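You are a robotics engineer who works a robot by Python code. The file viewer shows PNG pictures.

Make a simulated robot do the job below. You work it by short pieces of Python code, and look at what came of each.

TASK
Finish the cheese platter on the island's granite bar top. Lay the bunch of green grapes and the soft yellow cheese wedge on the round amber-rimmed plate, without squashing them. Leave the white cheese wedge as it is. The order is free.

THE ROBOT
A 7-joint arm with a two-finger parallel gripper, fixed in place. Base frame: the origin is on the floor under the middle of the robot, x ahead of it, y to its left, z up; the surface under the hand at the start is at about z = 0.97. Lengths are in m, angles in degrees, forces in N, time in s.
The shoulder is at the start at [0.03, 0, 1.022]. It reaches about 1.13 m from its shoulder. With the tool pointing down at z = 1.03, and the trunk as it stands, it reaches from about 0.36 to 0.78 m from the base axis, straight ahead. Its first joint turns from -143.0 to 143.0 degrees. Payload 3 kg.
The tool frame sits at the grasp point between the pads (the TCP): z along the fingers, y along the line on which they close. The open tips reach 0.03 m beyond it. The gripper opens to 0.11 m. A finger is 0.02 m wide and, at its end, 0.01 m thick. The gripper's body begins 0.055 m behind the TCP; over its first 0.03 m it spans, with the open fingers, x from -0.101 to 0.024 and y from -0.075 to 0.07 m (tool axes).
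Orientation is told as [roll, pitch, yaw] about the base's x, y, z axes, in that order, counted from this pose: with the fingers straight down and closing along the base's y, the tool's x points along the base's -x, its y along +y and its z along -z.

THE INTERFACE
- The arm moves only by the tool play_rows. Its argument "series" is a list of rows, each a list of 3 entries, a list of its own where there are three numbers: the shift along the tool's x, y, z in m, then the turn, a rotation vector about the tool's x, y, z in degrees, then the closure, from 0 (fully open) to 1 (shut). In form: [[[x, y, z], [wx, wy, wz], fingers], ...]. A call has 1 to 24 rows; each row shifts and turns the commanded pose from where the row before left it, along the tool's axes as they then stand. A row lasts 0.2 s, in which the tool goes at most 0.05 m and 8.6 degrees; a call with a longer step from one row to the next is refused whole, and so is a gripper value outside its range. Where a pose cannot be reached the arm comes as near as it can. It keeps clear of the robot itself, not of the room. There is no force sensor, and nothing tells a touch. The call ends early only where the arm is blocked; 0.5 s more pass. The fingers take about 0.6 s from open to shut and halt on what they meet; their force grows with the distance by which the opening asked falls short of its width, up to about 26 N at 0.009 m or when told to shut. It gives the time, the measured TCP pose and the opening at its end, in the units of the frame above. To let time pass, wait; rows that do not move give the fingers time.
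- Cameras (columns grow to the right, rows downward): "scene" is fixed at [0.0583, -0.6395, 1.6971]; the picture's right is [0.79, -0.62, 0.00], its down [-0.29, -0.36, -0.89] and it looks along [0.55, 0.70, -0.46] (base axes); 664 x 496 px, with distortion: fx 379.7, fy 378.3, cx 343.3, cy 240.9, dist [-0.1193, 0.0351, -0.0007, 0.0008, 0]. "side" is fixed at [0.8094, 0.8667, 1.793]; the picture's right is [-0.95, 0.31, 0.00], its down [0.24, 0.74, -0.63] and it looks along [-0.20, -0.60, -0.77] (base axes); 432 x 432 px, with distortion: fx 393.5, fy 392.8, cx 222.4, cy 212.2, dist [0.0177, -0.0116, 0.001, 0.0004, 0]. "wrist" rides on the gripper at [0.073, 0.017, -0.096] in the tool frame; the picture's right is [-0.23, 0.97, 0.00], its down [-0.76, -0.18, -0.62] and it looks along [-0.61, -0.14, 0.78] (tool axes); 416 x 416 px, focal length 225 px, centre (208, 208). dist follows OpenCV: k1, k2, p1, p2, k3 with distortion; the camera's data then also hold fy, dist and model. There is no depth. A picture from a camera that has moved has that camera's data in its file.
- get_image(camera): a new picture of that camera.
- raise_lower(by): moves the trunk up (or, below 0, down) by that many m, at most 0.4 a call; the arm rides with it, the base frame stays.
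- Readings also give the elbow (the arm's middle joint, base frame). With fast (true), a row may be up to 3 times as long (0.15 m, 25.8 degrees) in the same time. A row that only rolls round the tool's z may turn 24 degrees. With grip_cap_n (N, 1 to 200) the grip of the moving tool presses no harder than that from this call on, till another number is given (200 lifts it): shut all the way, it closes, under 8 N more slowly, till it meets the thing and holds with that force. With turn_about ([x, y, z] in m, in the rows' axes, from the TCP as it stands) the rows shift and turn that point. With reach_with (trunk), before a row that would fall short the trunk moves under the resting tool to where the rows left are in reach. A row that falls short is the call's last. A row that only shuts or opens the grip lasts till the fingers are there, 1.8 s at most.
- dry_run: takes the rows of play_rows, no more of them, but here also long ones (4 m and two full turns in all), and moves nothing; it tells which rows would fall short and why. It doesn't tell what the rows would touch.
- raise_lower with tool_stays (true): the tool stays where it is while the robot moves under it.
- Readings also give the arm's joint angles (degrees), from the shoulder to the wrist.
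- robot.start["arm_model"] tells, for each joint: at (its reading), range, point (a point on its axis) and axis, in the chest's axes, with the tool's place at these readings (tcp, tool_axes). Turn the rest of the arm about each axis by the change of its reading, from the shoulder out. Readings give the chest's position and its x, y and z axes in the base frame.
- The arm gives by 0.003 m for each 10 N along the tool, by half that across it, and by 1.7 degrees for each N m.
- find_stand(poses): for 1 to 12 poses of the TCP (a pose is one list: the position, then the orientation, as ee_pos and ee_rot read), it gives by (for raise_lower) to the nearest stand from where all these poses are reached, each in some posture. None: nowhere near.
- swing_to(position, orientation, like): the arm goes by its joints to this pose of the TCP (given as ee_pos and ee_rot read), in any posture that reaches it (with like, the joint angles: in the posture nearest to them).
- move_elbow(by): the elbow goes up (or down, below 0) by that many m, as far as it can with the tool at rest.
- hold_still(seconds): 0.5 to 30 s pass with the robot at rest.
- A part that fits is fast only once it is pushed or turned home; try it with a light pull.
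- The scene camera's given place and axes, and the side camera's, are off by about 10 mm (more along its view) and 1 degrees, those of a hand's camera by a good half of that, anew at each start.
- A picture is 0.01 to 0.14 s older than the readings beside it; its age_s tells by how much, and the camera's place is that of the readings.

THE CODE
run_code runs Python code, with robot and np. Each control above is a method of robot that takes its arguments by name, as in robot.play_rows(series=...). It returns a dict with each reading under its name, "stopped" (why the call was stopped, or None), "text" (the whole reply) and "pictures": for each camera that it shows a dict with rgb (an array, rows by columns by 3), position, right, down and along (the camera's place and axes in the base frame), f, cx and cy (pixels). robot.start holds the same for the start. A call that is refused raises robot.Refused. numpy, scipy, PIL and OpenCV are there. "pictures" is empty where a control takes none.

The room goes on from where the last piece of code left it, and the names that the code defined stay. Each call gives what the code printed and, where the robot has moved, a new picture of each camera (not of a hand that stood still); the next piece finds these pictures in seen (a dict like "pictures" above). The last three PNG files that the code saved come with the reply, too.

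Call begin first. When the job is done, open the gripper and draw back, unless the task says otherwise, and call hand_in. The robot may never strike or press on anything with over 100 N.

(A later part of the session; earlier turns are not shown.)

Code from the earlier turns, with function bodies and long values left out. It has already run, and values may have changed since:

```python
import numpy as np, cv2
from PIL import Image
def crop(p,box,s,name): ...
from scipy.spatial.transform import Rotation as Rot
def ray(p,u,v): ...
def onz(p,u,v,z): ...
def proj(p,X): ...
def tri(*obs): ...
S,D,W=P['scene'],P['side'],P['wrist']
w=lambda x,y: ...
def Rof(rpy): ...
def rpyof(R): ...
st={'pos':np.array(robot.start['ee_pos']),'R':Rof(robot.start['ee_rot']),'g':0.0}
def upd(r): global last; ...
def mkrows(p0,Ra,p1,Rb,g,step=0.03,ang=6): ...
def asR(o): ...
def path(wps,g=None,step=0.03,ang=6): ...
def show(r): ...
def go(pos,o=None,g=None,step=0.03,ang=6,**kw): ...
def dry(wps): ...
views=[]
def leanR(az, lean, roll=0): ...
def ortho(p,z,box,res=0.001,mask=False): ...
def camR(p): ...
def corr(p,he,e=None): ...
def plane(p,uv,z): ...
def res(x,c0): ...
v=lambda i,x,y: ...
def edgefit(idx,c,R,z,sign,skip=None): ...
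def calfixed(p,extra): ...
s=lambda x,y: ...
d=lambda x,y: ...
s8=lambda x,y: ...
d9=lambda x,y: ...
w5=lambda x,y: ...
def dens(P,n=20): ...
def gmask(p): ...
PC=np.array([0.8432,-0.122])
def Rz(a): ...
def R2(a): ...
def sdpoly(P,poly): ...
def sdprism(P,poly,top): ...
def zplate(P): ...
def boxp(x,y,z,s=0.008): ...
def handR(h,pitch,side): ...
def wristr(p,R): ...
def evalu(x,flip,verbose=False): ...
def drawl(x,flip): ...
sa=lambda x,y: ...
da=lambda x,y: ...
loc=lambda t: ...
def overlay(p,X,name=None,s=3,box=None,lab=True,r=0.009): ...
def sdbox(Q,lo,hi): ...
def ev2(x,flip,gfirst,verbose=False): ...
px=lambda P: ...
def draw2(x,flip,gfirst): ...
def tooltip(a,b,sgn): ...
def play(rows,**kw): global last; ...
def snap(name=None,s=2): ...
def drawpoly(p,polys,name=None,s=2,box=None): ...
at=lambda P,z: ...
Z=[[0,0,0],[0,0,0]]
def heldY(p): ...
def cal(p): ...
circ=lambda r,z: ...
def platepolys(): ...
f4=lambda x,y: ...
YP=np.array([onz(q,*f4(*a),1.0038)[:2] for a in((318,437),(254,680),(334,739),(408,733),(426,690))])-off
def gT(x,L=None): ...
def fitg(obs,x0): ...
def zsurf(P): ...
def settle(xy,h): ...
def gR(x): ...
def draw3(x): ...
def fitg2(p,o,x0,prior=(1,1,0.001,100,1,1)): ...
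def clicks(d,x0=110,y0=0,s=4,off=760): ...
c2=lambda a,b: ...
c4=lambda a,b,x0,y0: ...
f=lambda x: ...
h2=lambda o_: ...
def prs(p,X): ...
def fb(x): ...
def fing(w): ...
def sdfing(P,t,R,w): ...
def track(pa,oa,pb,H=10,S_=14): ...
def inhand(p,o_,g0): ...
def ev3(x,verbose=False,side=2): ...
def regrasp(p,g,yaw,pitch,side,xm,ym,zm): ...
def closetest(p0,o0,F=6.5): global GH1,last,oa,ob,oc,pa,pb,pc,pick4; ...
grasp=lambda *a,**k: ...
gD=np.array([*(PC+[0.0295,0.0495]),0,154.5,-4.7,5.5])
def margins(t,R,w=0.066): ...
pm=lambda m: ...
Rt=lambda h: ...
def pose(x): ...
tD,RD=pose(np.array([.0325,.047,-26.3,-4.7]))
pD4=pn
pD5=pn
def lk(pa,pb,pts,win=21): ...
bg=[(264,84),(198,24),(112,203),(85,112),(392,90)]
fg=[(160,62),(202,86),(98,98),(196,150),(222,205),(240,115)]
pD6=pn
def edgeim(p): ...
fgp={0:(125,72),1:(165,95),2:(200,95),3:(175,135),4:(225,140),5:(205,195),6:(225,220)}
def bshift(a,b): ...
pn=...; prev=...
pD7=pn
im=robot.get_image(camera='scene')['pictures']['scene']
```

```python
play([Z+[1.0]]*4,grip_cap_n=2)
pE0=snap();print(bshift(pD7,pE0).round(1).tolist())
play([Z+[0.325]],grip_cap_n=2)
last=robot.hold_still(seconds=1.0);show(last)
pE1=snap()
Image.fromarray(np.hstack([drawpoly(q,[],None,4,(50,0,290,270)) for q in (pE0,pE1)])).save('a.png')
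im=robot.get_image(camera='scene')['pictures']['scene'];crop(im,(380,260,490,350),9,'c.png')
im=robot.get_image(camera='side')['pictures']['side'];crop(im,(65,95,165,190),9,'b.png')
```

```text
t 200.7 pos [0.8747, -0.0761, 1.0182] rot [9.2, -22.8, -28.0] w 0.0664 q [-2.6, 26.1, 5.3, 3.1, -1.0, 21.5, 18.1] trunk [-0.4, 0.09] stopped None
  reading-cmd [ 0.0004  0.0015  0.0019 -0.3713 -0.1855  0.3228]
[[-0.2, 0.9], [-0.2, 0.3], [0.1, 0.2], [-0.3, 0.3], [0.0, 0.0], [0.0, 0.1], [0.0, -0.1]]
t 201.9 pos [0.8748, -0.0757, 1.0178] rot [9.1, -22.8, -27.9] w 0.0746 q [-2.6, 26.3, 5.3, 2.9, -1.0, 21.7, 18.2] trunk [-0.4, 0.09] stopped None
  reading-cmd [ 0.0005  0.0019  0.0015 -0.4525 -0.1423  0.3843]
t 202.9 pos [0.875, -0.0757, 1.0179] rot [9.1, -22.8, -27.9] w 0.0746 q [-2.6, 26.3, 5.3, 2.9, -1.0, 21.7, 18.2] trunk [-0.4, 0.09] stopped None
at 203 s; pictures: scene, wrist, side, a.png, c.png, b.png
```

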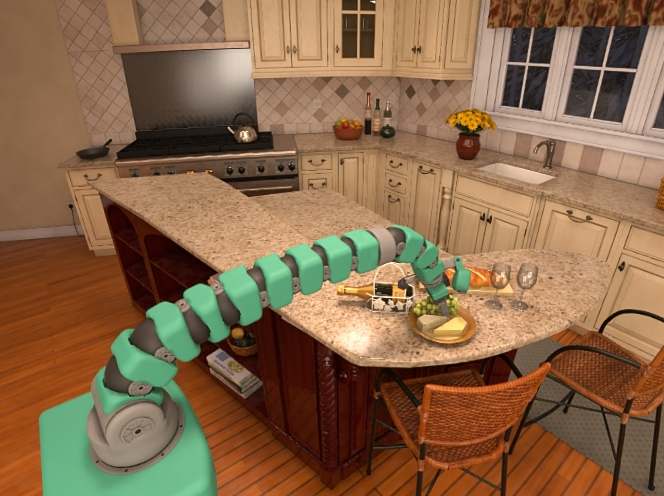

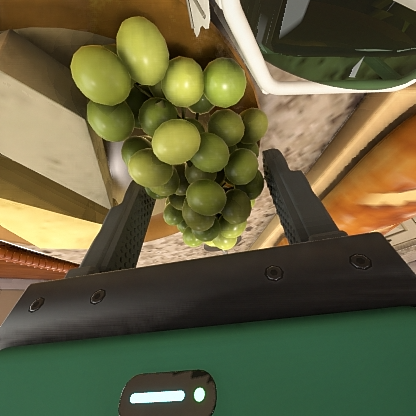

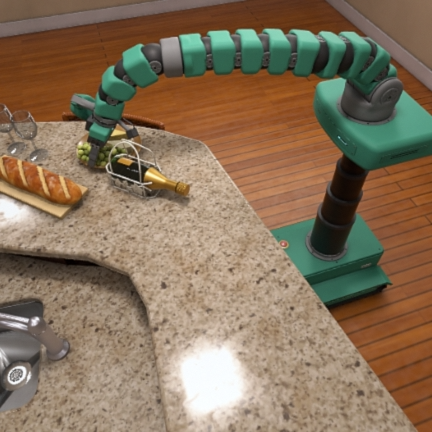

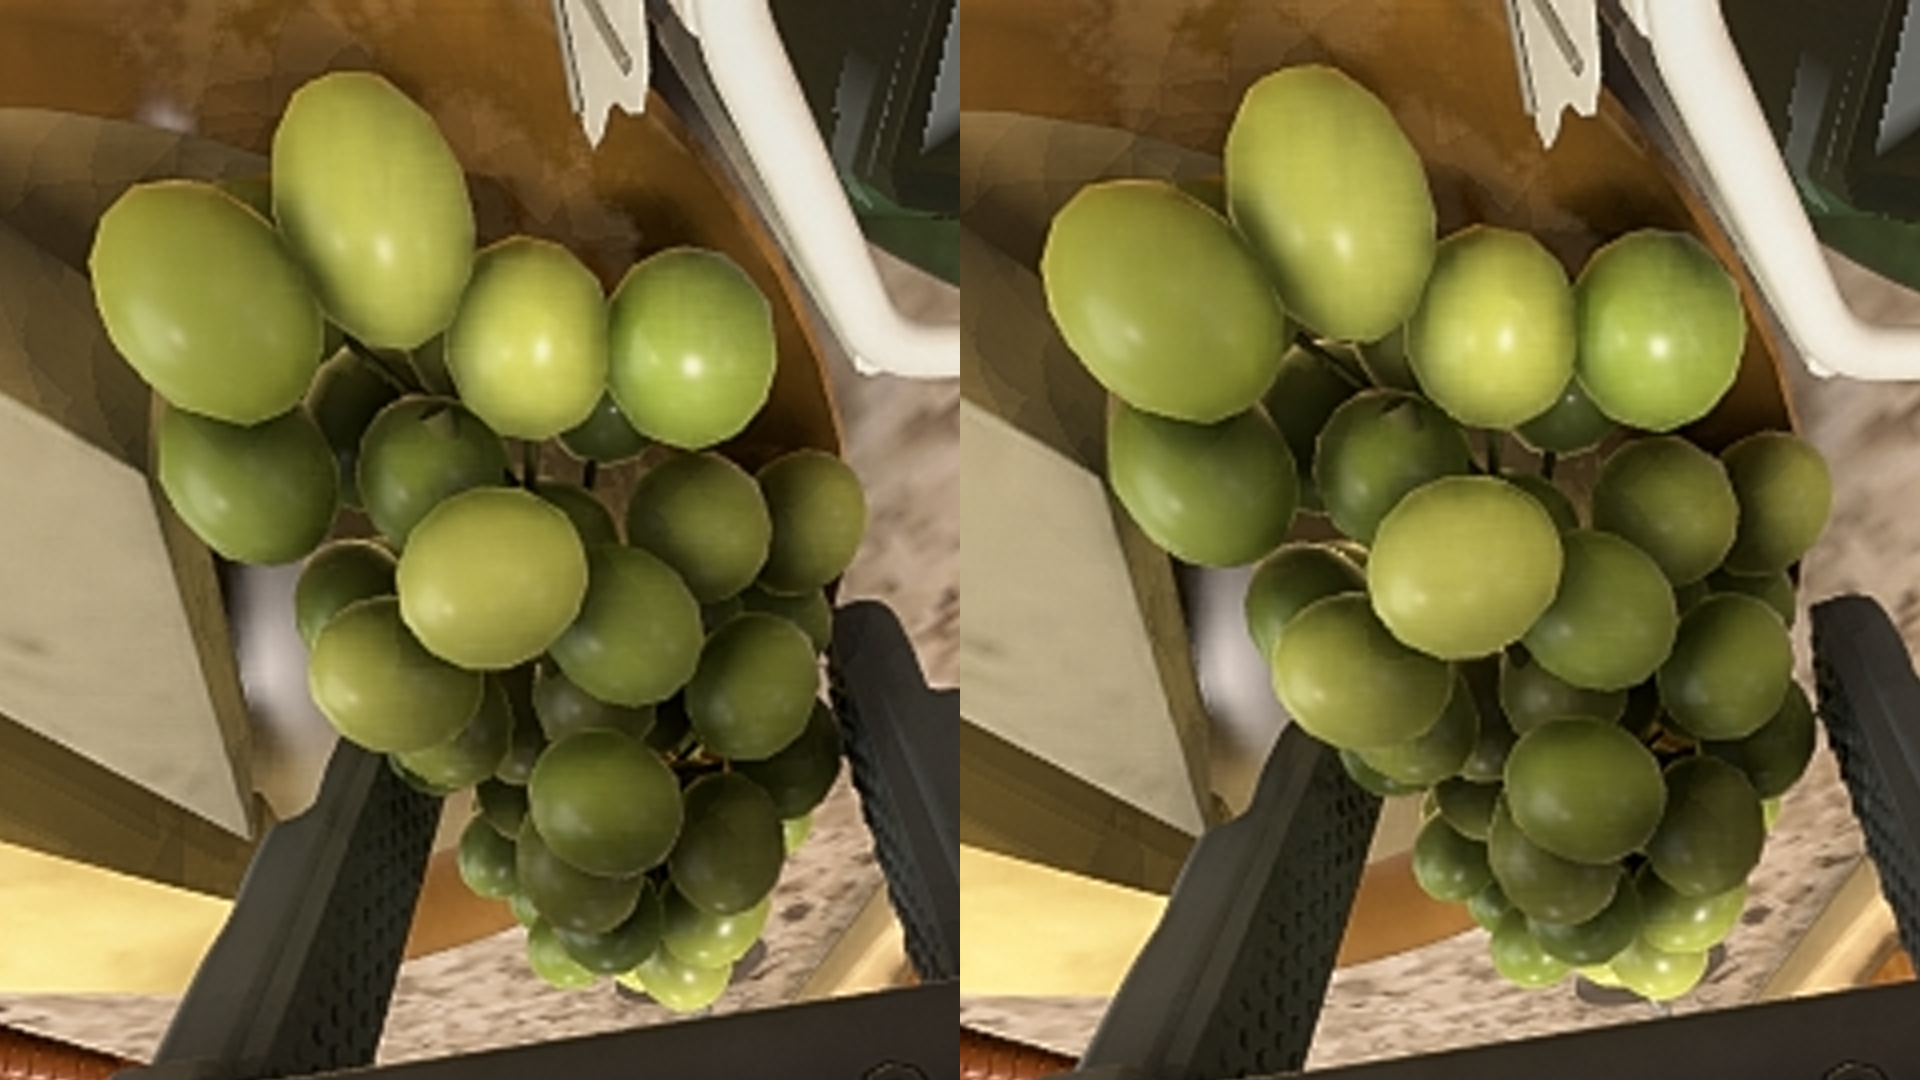

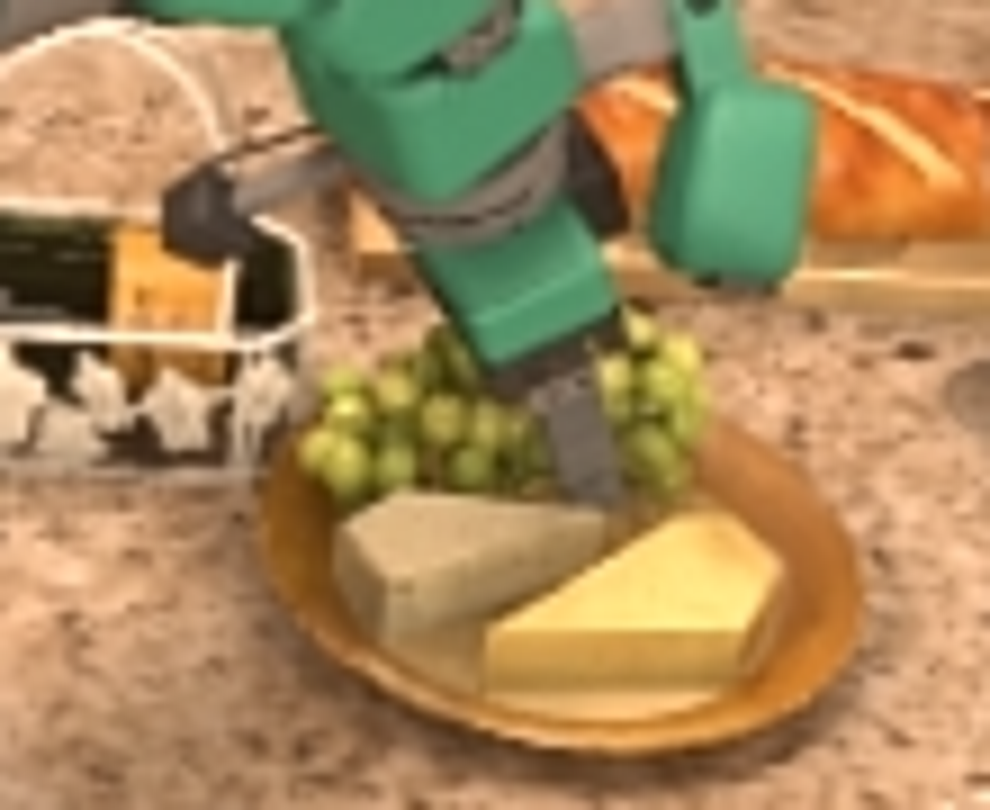

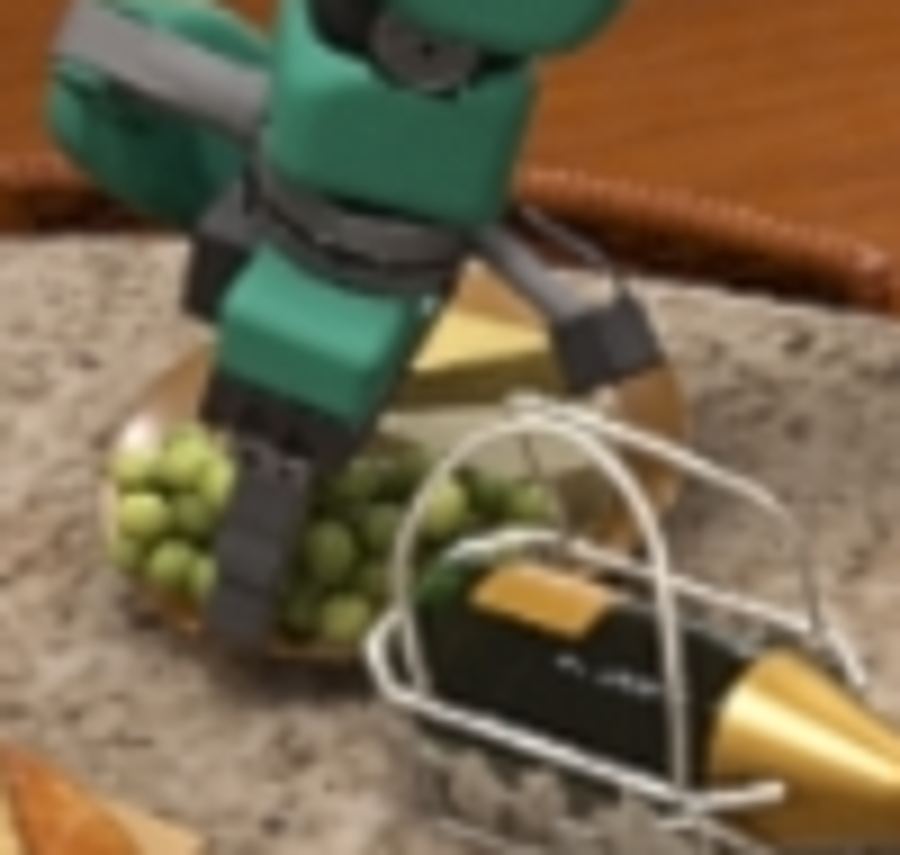

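```python
play([[[0,0.0015,-0.001],[0,0,0],0.325]],grip_cap_n=2)
play([[[0,0.001,0],[0,0,0],0.28]]+[Z+[0.28]]*2,grip_cap_n=2)
last=robot.hold_still(seconds=1.0);show(last)
pE2=snap()
Image.fromarray(np.hstack([drawpoly(q,[],None,4,(50,0,300,270)) for q in (pE1,pE2)])).save('a.png')
im=robot.get_image(camera='side')['pictures']['side'];crop(im,(65,95,165,190),9,'b.png')
pm(margins(pE2['tcp'],pE2['R'],0.079))
```

```text
t 203.5 pos [0.8747, -0.0758, 1.0198] rot [9.1, -22.8, -27.9] w 0.0746 q [-2.6, 26.1, 5.3, 3.1, -1.1, 21.6, 18.3] trunk [-0.4, 0.09] stopped None
  reading-cmd [ 0.0002  0.0004  0.0024 -0.4525 -0.1423  0.3843]
t 204.4 pos [0.8757, -0.0754, 1.0197] rot [9.1, -22.8, -27.9] w 0.0787 q [-2.6, 26.3, 5.2, 2.8, -1.1, 21.8, 18.4] trunk [-0.4, 0.09] stopped None
  reading-cmd [ 0.0008 -0.0001  0.0021 -0.4525 -0.1423  0.3843]
t 205.4 pos [0.8757, -0.0754, 1.0198] rot [9.1, -22.8, -27.9] w 0.0787 q [-2.6, 26.3, 5.2, 2.8, -1.1, 21.8, 18.4] trunk [-0.4, 0.09] stopped None
{'basket': 0.0143, 'bunch_basket': 0.0069, 'gw': 0.0053, 'fgw': 0.0013, 'fplate': 0.0056, 'wr': 0.7497}
at 205 s; pictures: scene, wrist, side, a.png, b.png
```

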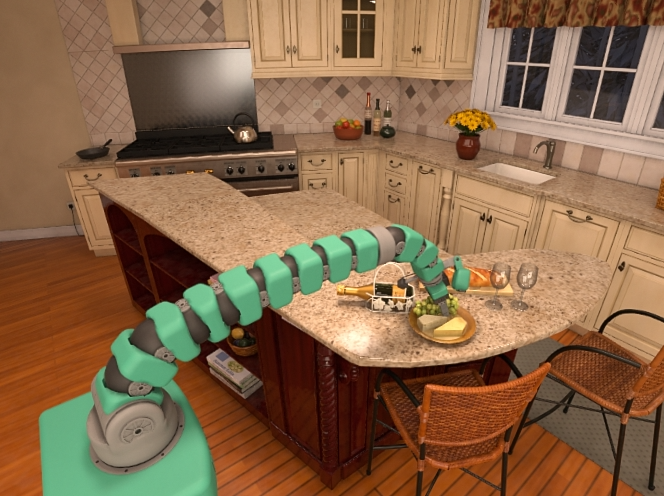

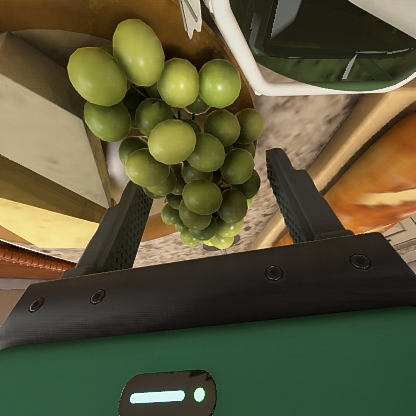

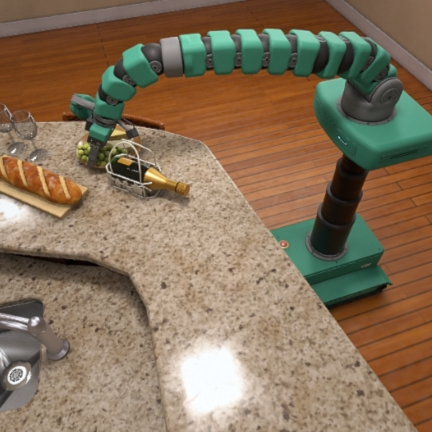

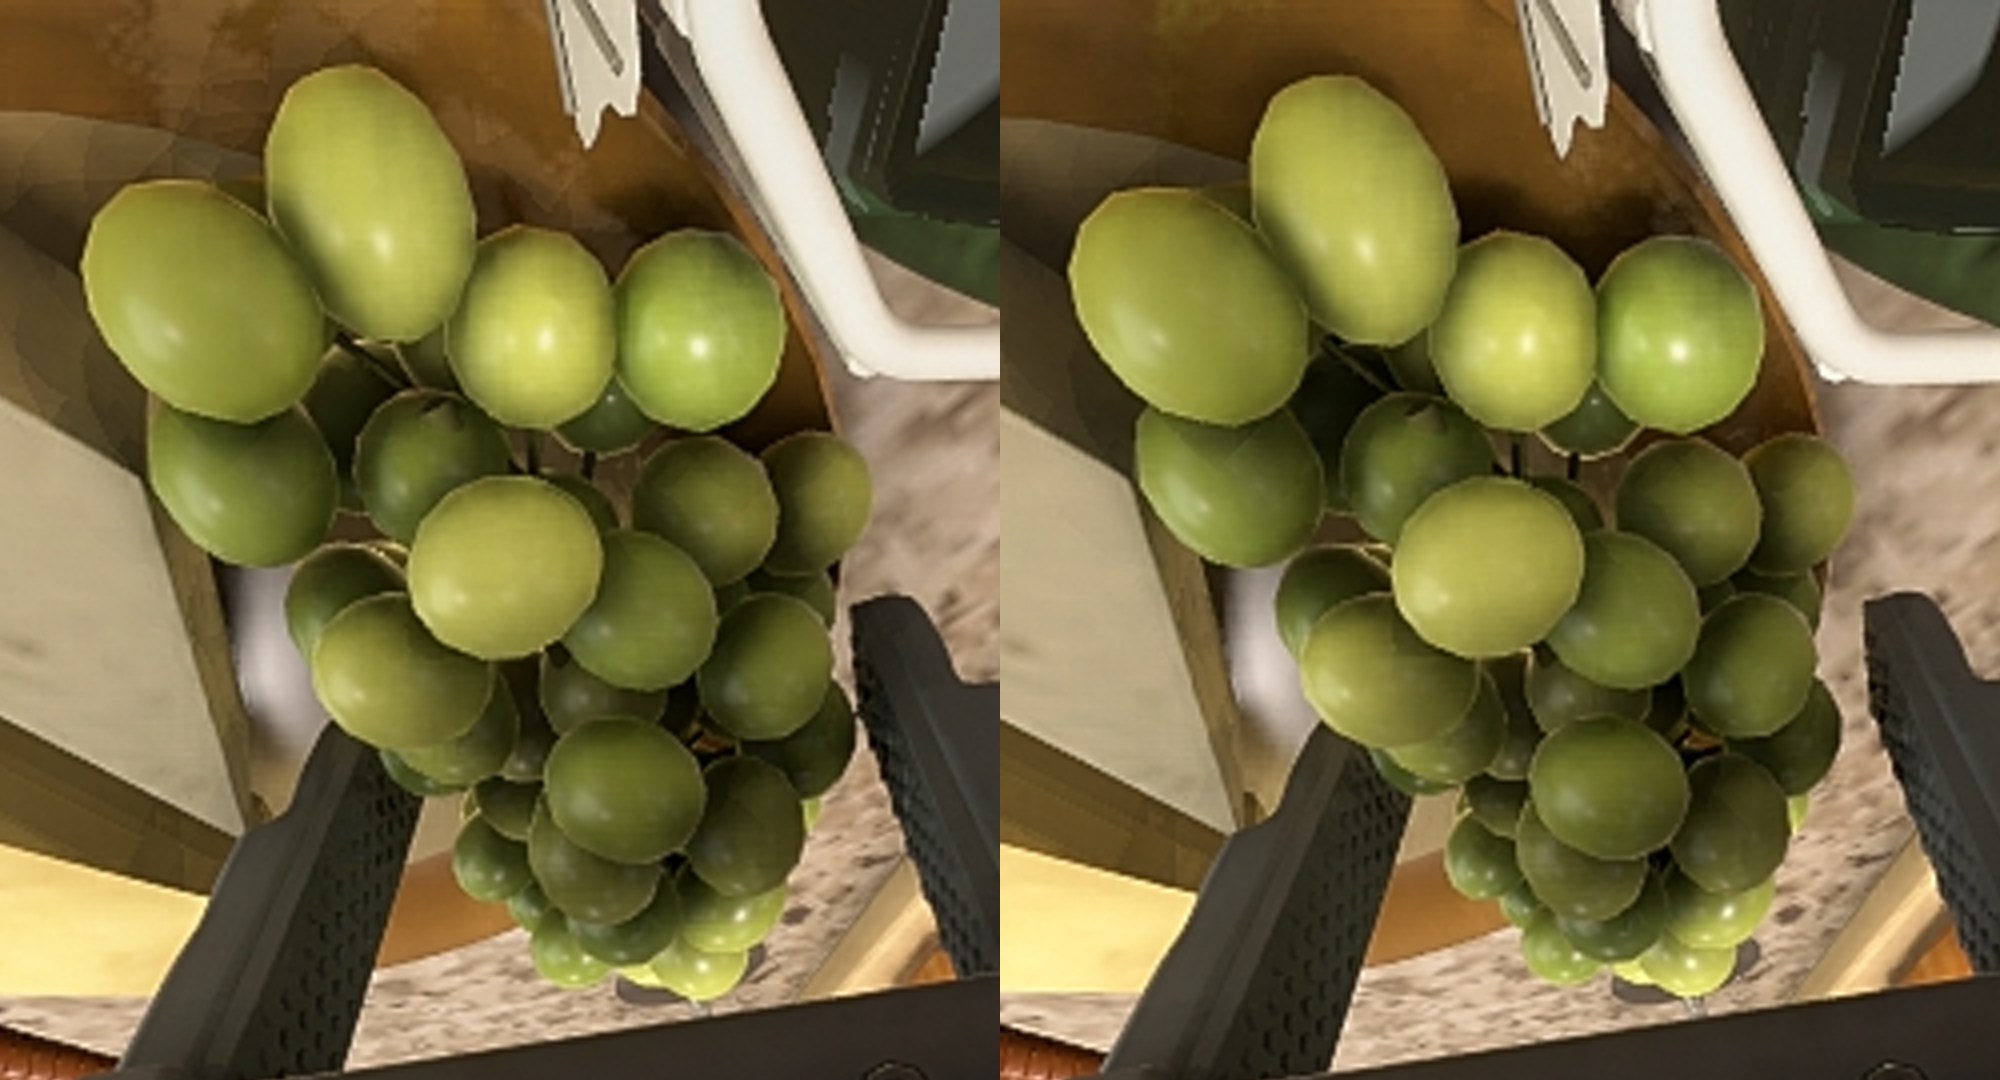

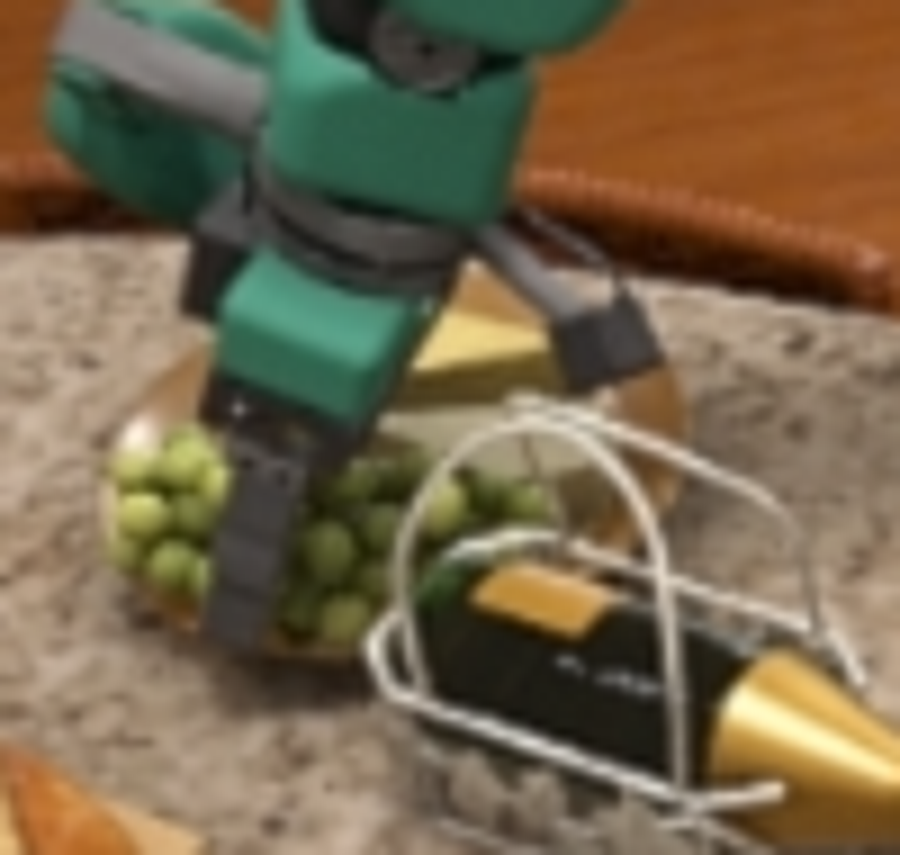

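```python
p0_=st['pos'].copy();R0_=st['R'].copy()
wps=[(p0_-0.03*R0_[:,2],R0_),(p0_-0.065*R0_[:,2],R0_),([0.81,-0.115,1.13],handR(-18,22,4)),([0.775,-0.125,1.14],handR(-10,14,0))]
pp_,RR=st['pos'],st['R']
for q_,R_ in wps:
    print(round(min(margins(pp_+(np.array(q_)-pp_)*a,RR@Rot.from_rotvec(a*Rot.from_matrix(RR.T@R_).as_rotvec()).as_matrix(),.079)['basket'] for a in np.linspace(0,1,8)),4),end=' ');pp_,RR=np.array(q_),R_
dry(wps)
play(path(wps[:1],step=0.003));play(path(wps[1:2],step=0.006))
play(path(wps[2:],g=0.0,step=0.008,ang=2),grip_cap_n=200)
p=snap();pF=p;drawpoly(cal(p),platepolys()+[at(YP,1.0038)],'a.png',4,(100,0,360,240))
im=robot.get_image(camera='scene')['pictures']['scene'];crop(im,(380,270,490,355),9,'c.png')
im=robot.get_image(camera='side')['pictures']['side'];crop(im,(65,105,165,195),9,'b.png')
```

```text
0.0139 0.0321 0.0383 0.0677 every row is in reach
t 207.9 pos [0.8643, -0.0738, 1.0475] rot [9.1, -22.8, -27.9] w 0.0787 q [-2.8, 24.4, 5.3, 4.5, -2.2, 21.3, 18.6] trunk [-0.4, 0.09] stopped None
  reading-cmd [ 0.0017  0.0005  0.0026 -0.4525 -0.1423  0.3843]
t 209.5 pos [0.8486, -0.072, 1.0766] rot [9.1, -22.8, -27.9] w 0.0787 q [-2.9, 22.5, 5.4, 6.1, -3.4, 21.0, 19.1] trunk [-0.4, 0.09] stopped None
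  reading-cmd [ 0.0003  0.001  -0.0002 -0.4525 -0.1423  0.3843]
t 213.4 pos [0.7757, -0.1262, 1.1426] rot [-0.2, -14.3, -9.8] w 0.1097 q [2.2, 19.6, 4.8, 6.7, -5.1, 26.5, -0.9] trunk [-0.4, 0.09] stopped None
  reading-cmd [ 0.0007 -0.0012  0.0026 -0.2426 -0.2622  0.1511]
at 213 s; pictures: scene, wrist, side, a.png, c.png, b.png
```

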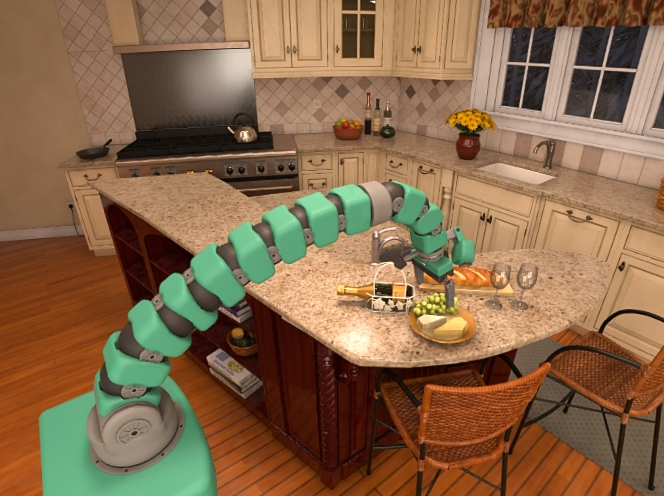

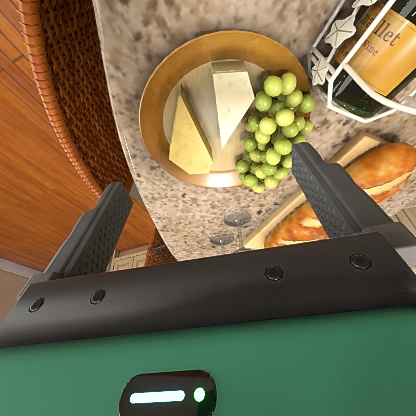

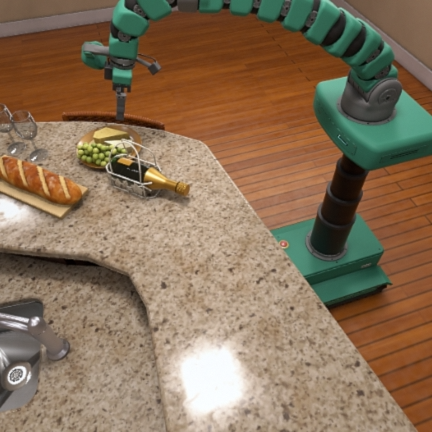

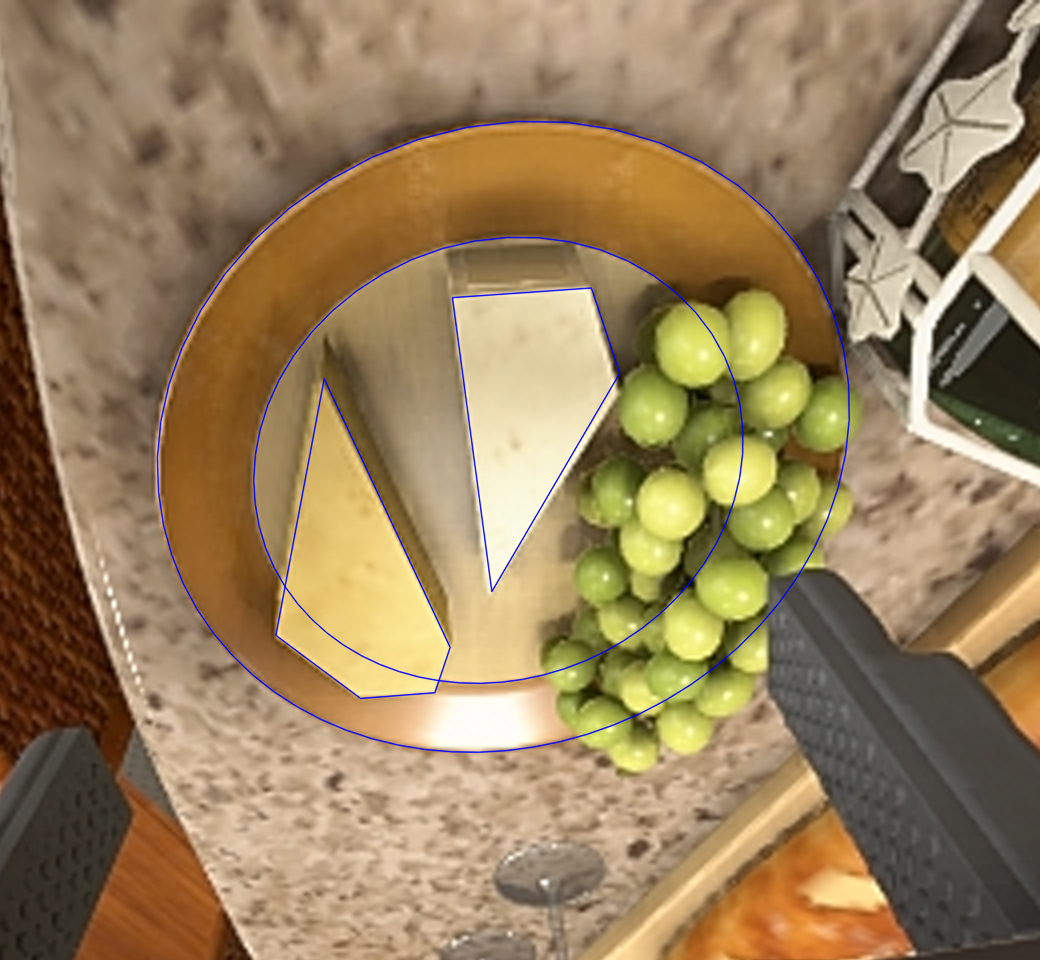

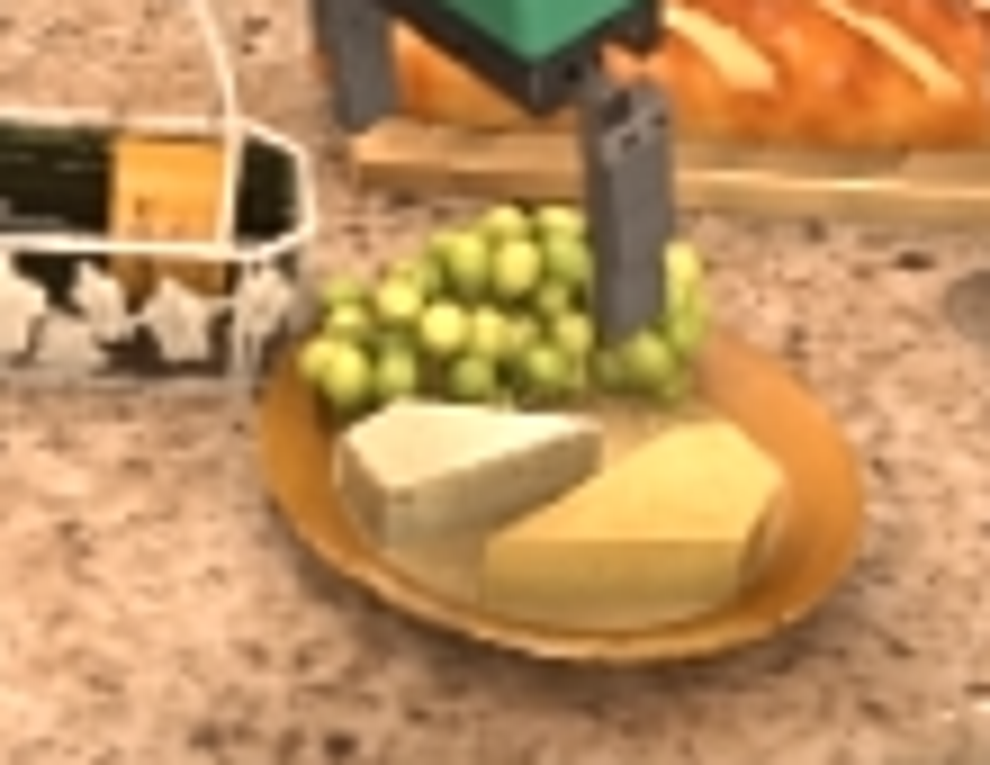

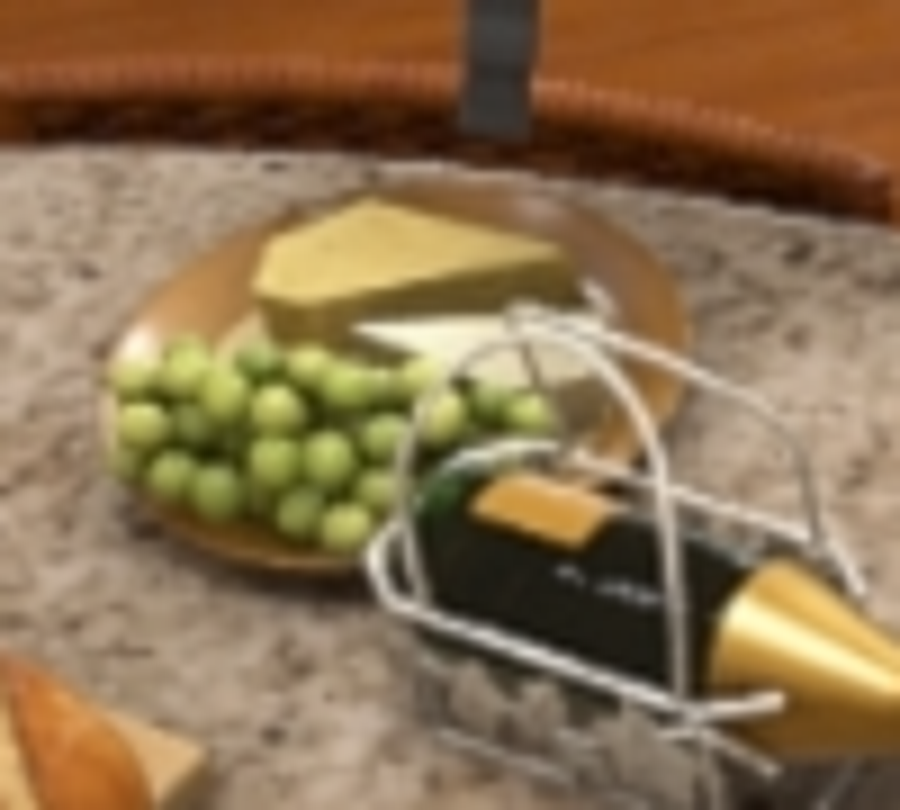

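```python
oF=clicks({0:(693,344),2:(755,334),1:(653,405),5:(779,393),10:(829,415),4:(740,470),3:(671,504),9:(762,518),16:(795,491),17:(825,510),8:(732,588),6:(650,545),11:(601,575),12:(693,628),24:(570,662),25:(633,749),21:(685,727),20:(722,689),13:(678,677)},100,0,4,0)
GF=fitg2(cal(pF),oF,gD,(1,1,1,100,100,100));Bw=gT(GF)
print('centre offset',np.linalg.norm(Bw[:,:2].mean(0)-PC),'outermost berry centre',np.linalg.norm(Bw[:,:2]-PC,axis=1).max())
wps=[([0.70,-0.11,1.22],handR(-8,12,0)),([0.56,0.02,1.27],handR(0,4,0)),([0.52,0.20,1.26],handR(10,0,0))]
dry(wps);play(path(wps,step=0.015,ang=3))
A0=robot.get_image(camera='side')['pictures']['side']
last=robot.hold_still(seconds=5);show(last)
A1=robot.get_image(camera='side')['pictures']['side'];S1=robot.get_image(camera='scene')['pictures']['scene']
def dif(p0,p1):
    a,b=[cv2.GaussianBlur(p['rgb'].astype(np.float32),(0,0),1) for p in(p0,p1)];b*=np.median(a)/np.median(b)
    return np.clip(np.abs(a-b).max(2)*4,0,255).astype(np.uint8)
Image.fromarray(np.hstack([dif(S,S1)[64:],dif(D,A1),dif(A0,A1)])).save('a.png')
crop(S1,(320,240,560,370),5,'b.png')
```

```text
[  0.8733  -0.0729   0.9768 154.8694  -2.0013   1.005 ] 0.35016156028160594
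centre offset 0.05669252475655617 outermost berry centre 0.09500647397411993
every row is in reach
t 221.9 pos [0.5189, 0.2017, 1.2597] rot [-0.4, 0.0, 10.3] w 0.1097 q [-16.4, 8.0, -4.3, 16.6, 7.6, 29.8, 9.5] trunk [-0.4, 0.09] stopped None
  reading-cmd [-0.0011  0.0017 -0.0003 -0.3937 -0.0705  0.3   ]
t 226.9 pos [0.5188, 0.2016, 1.2598] rot [-0.4, 0.0, 10.3] w 0.1097 q [-16.4, 7.9, -4.3, 16.6, 7.6, 29.8, 9.5] trunk [-0.4, 0.09] stopped None
at 227 s; pictures: scene, wrist, side, a.png, b.png
```

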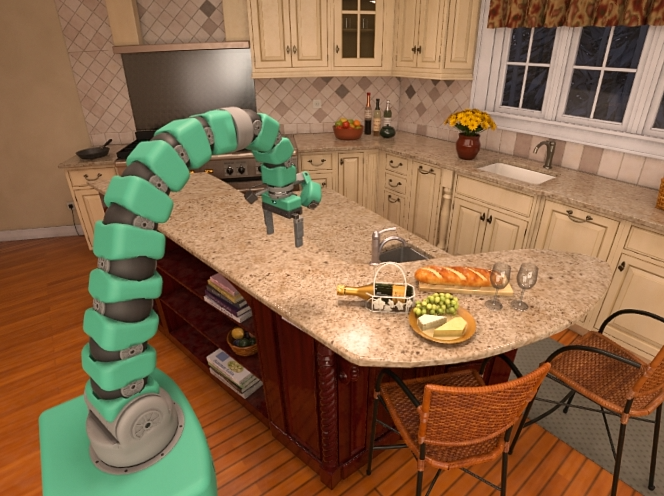

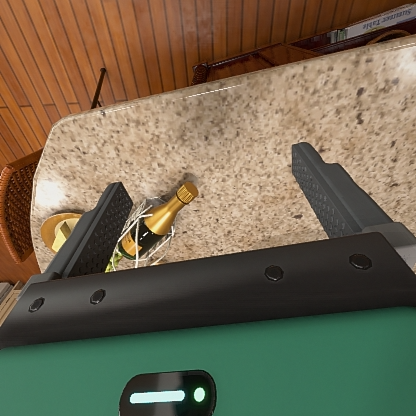

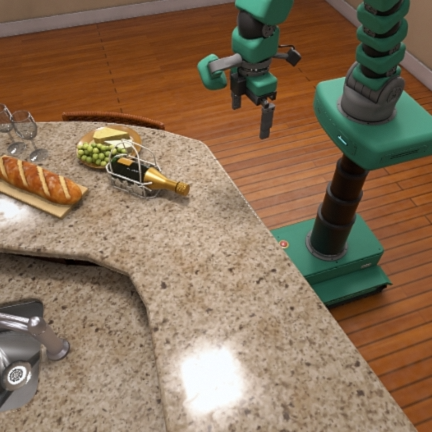

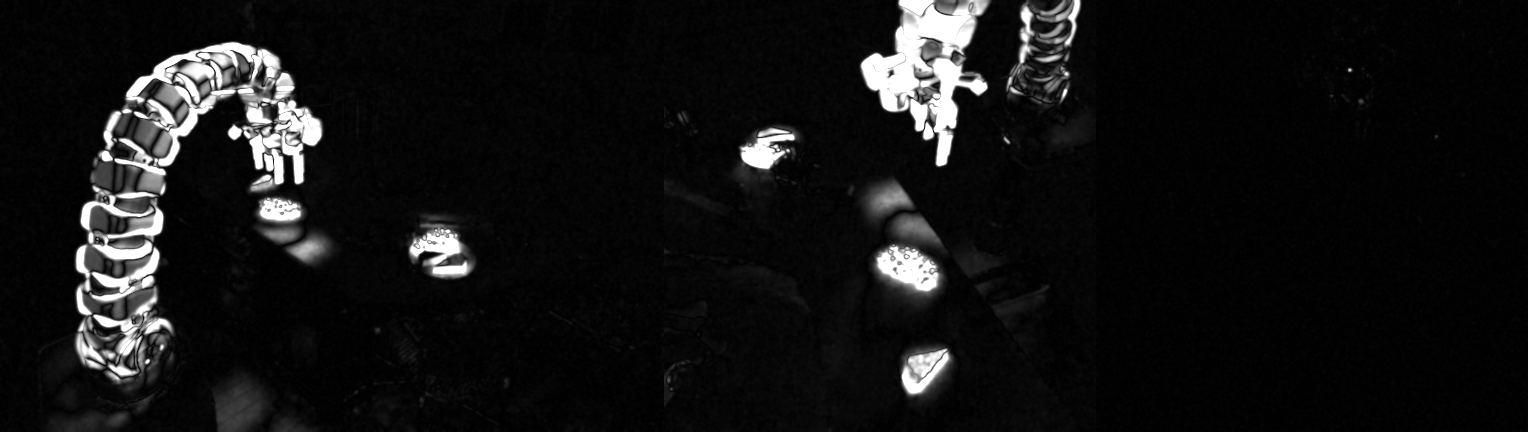

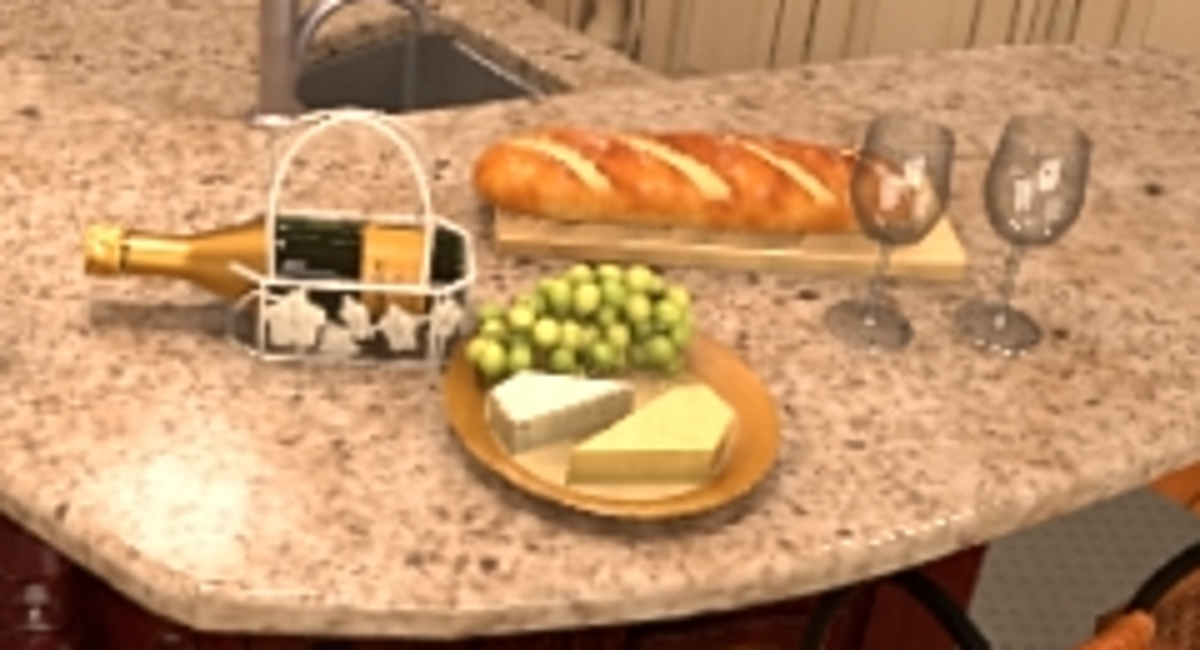

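Request:
hand_in()

```text
Handed in.
```

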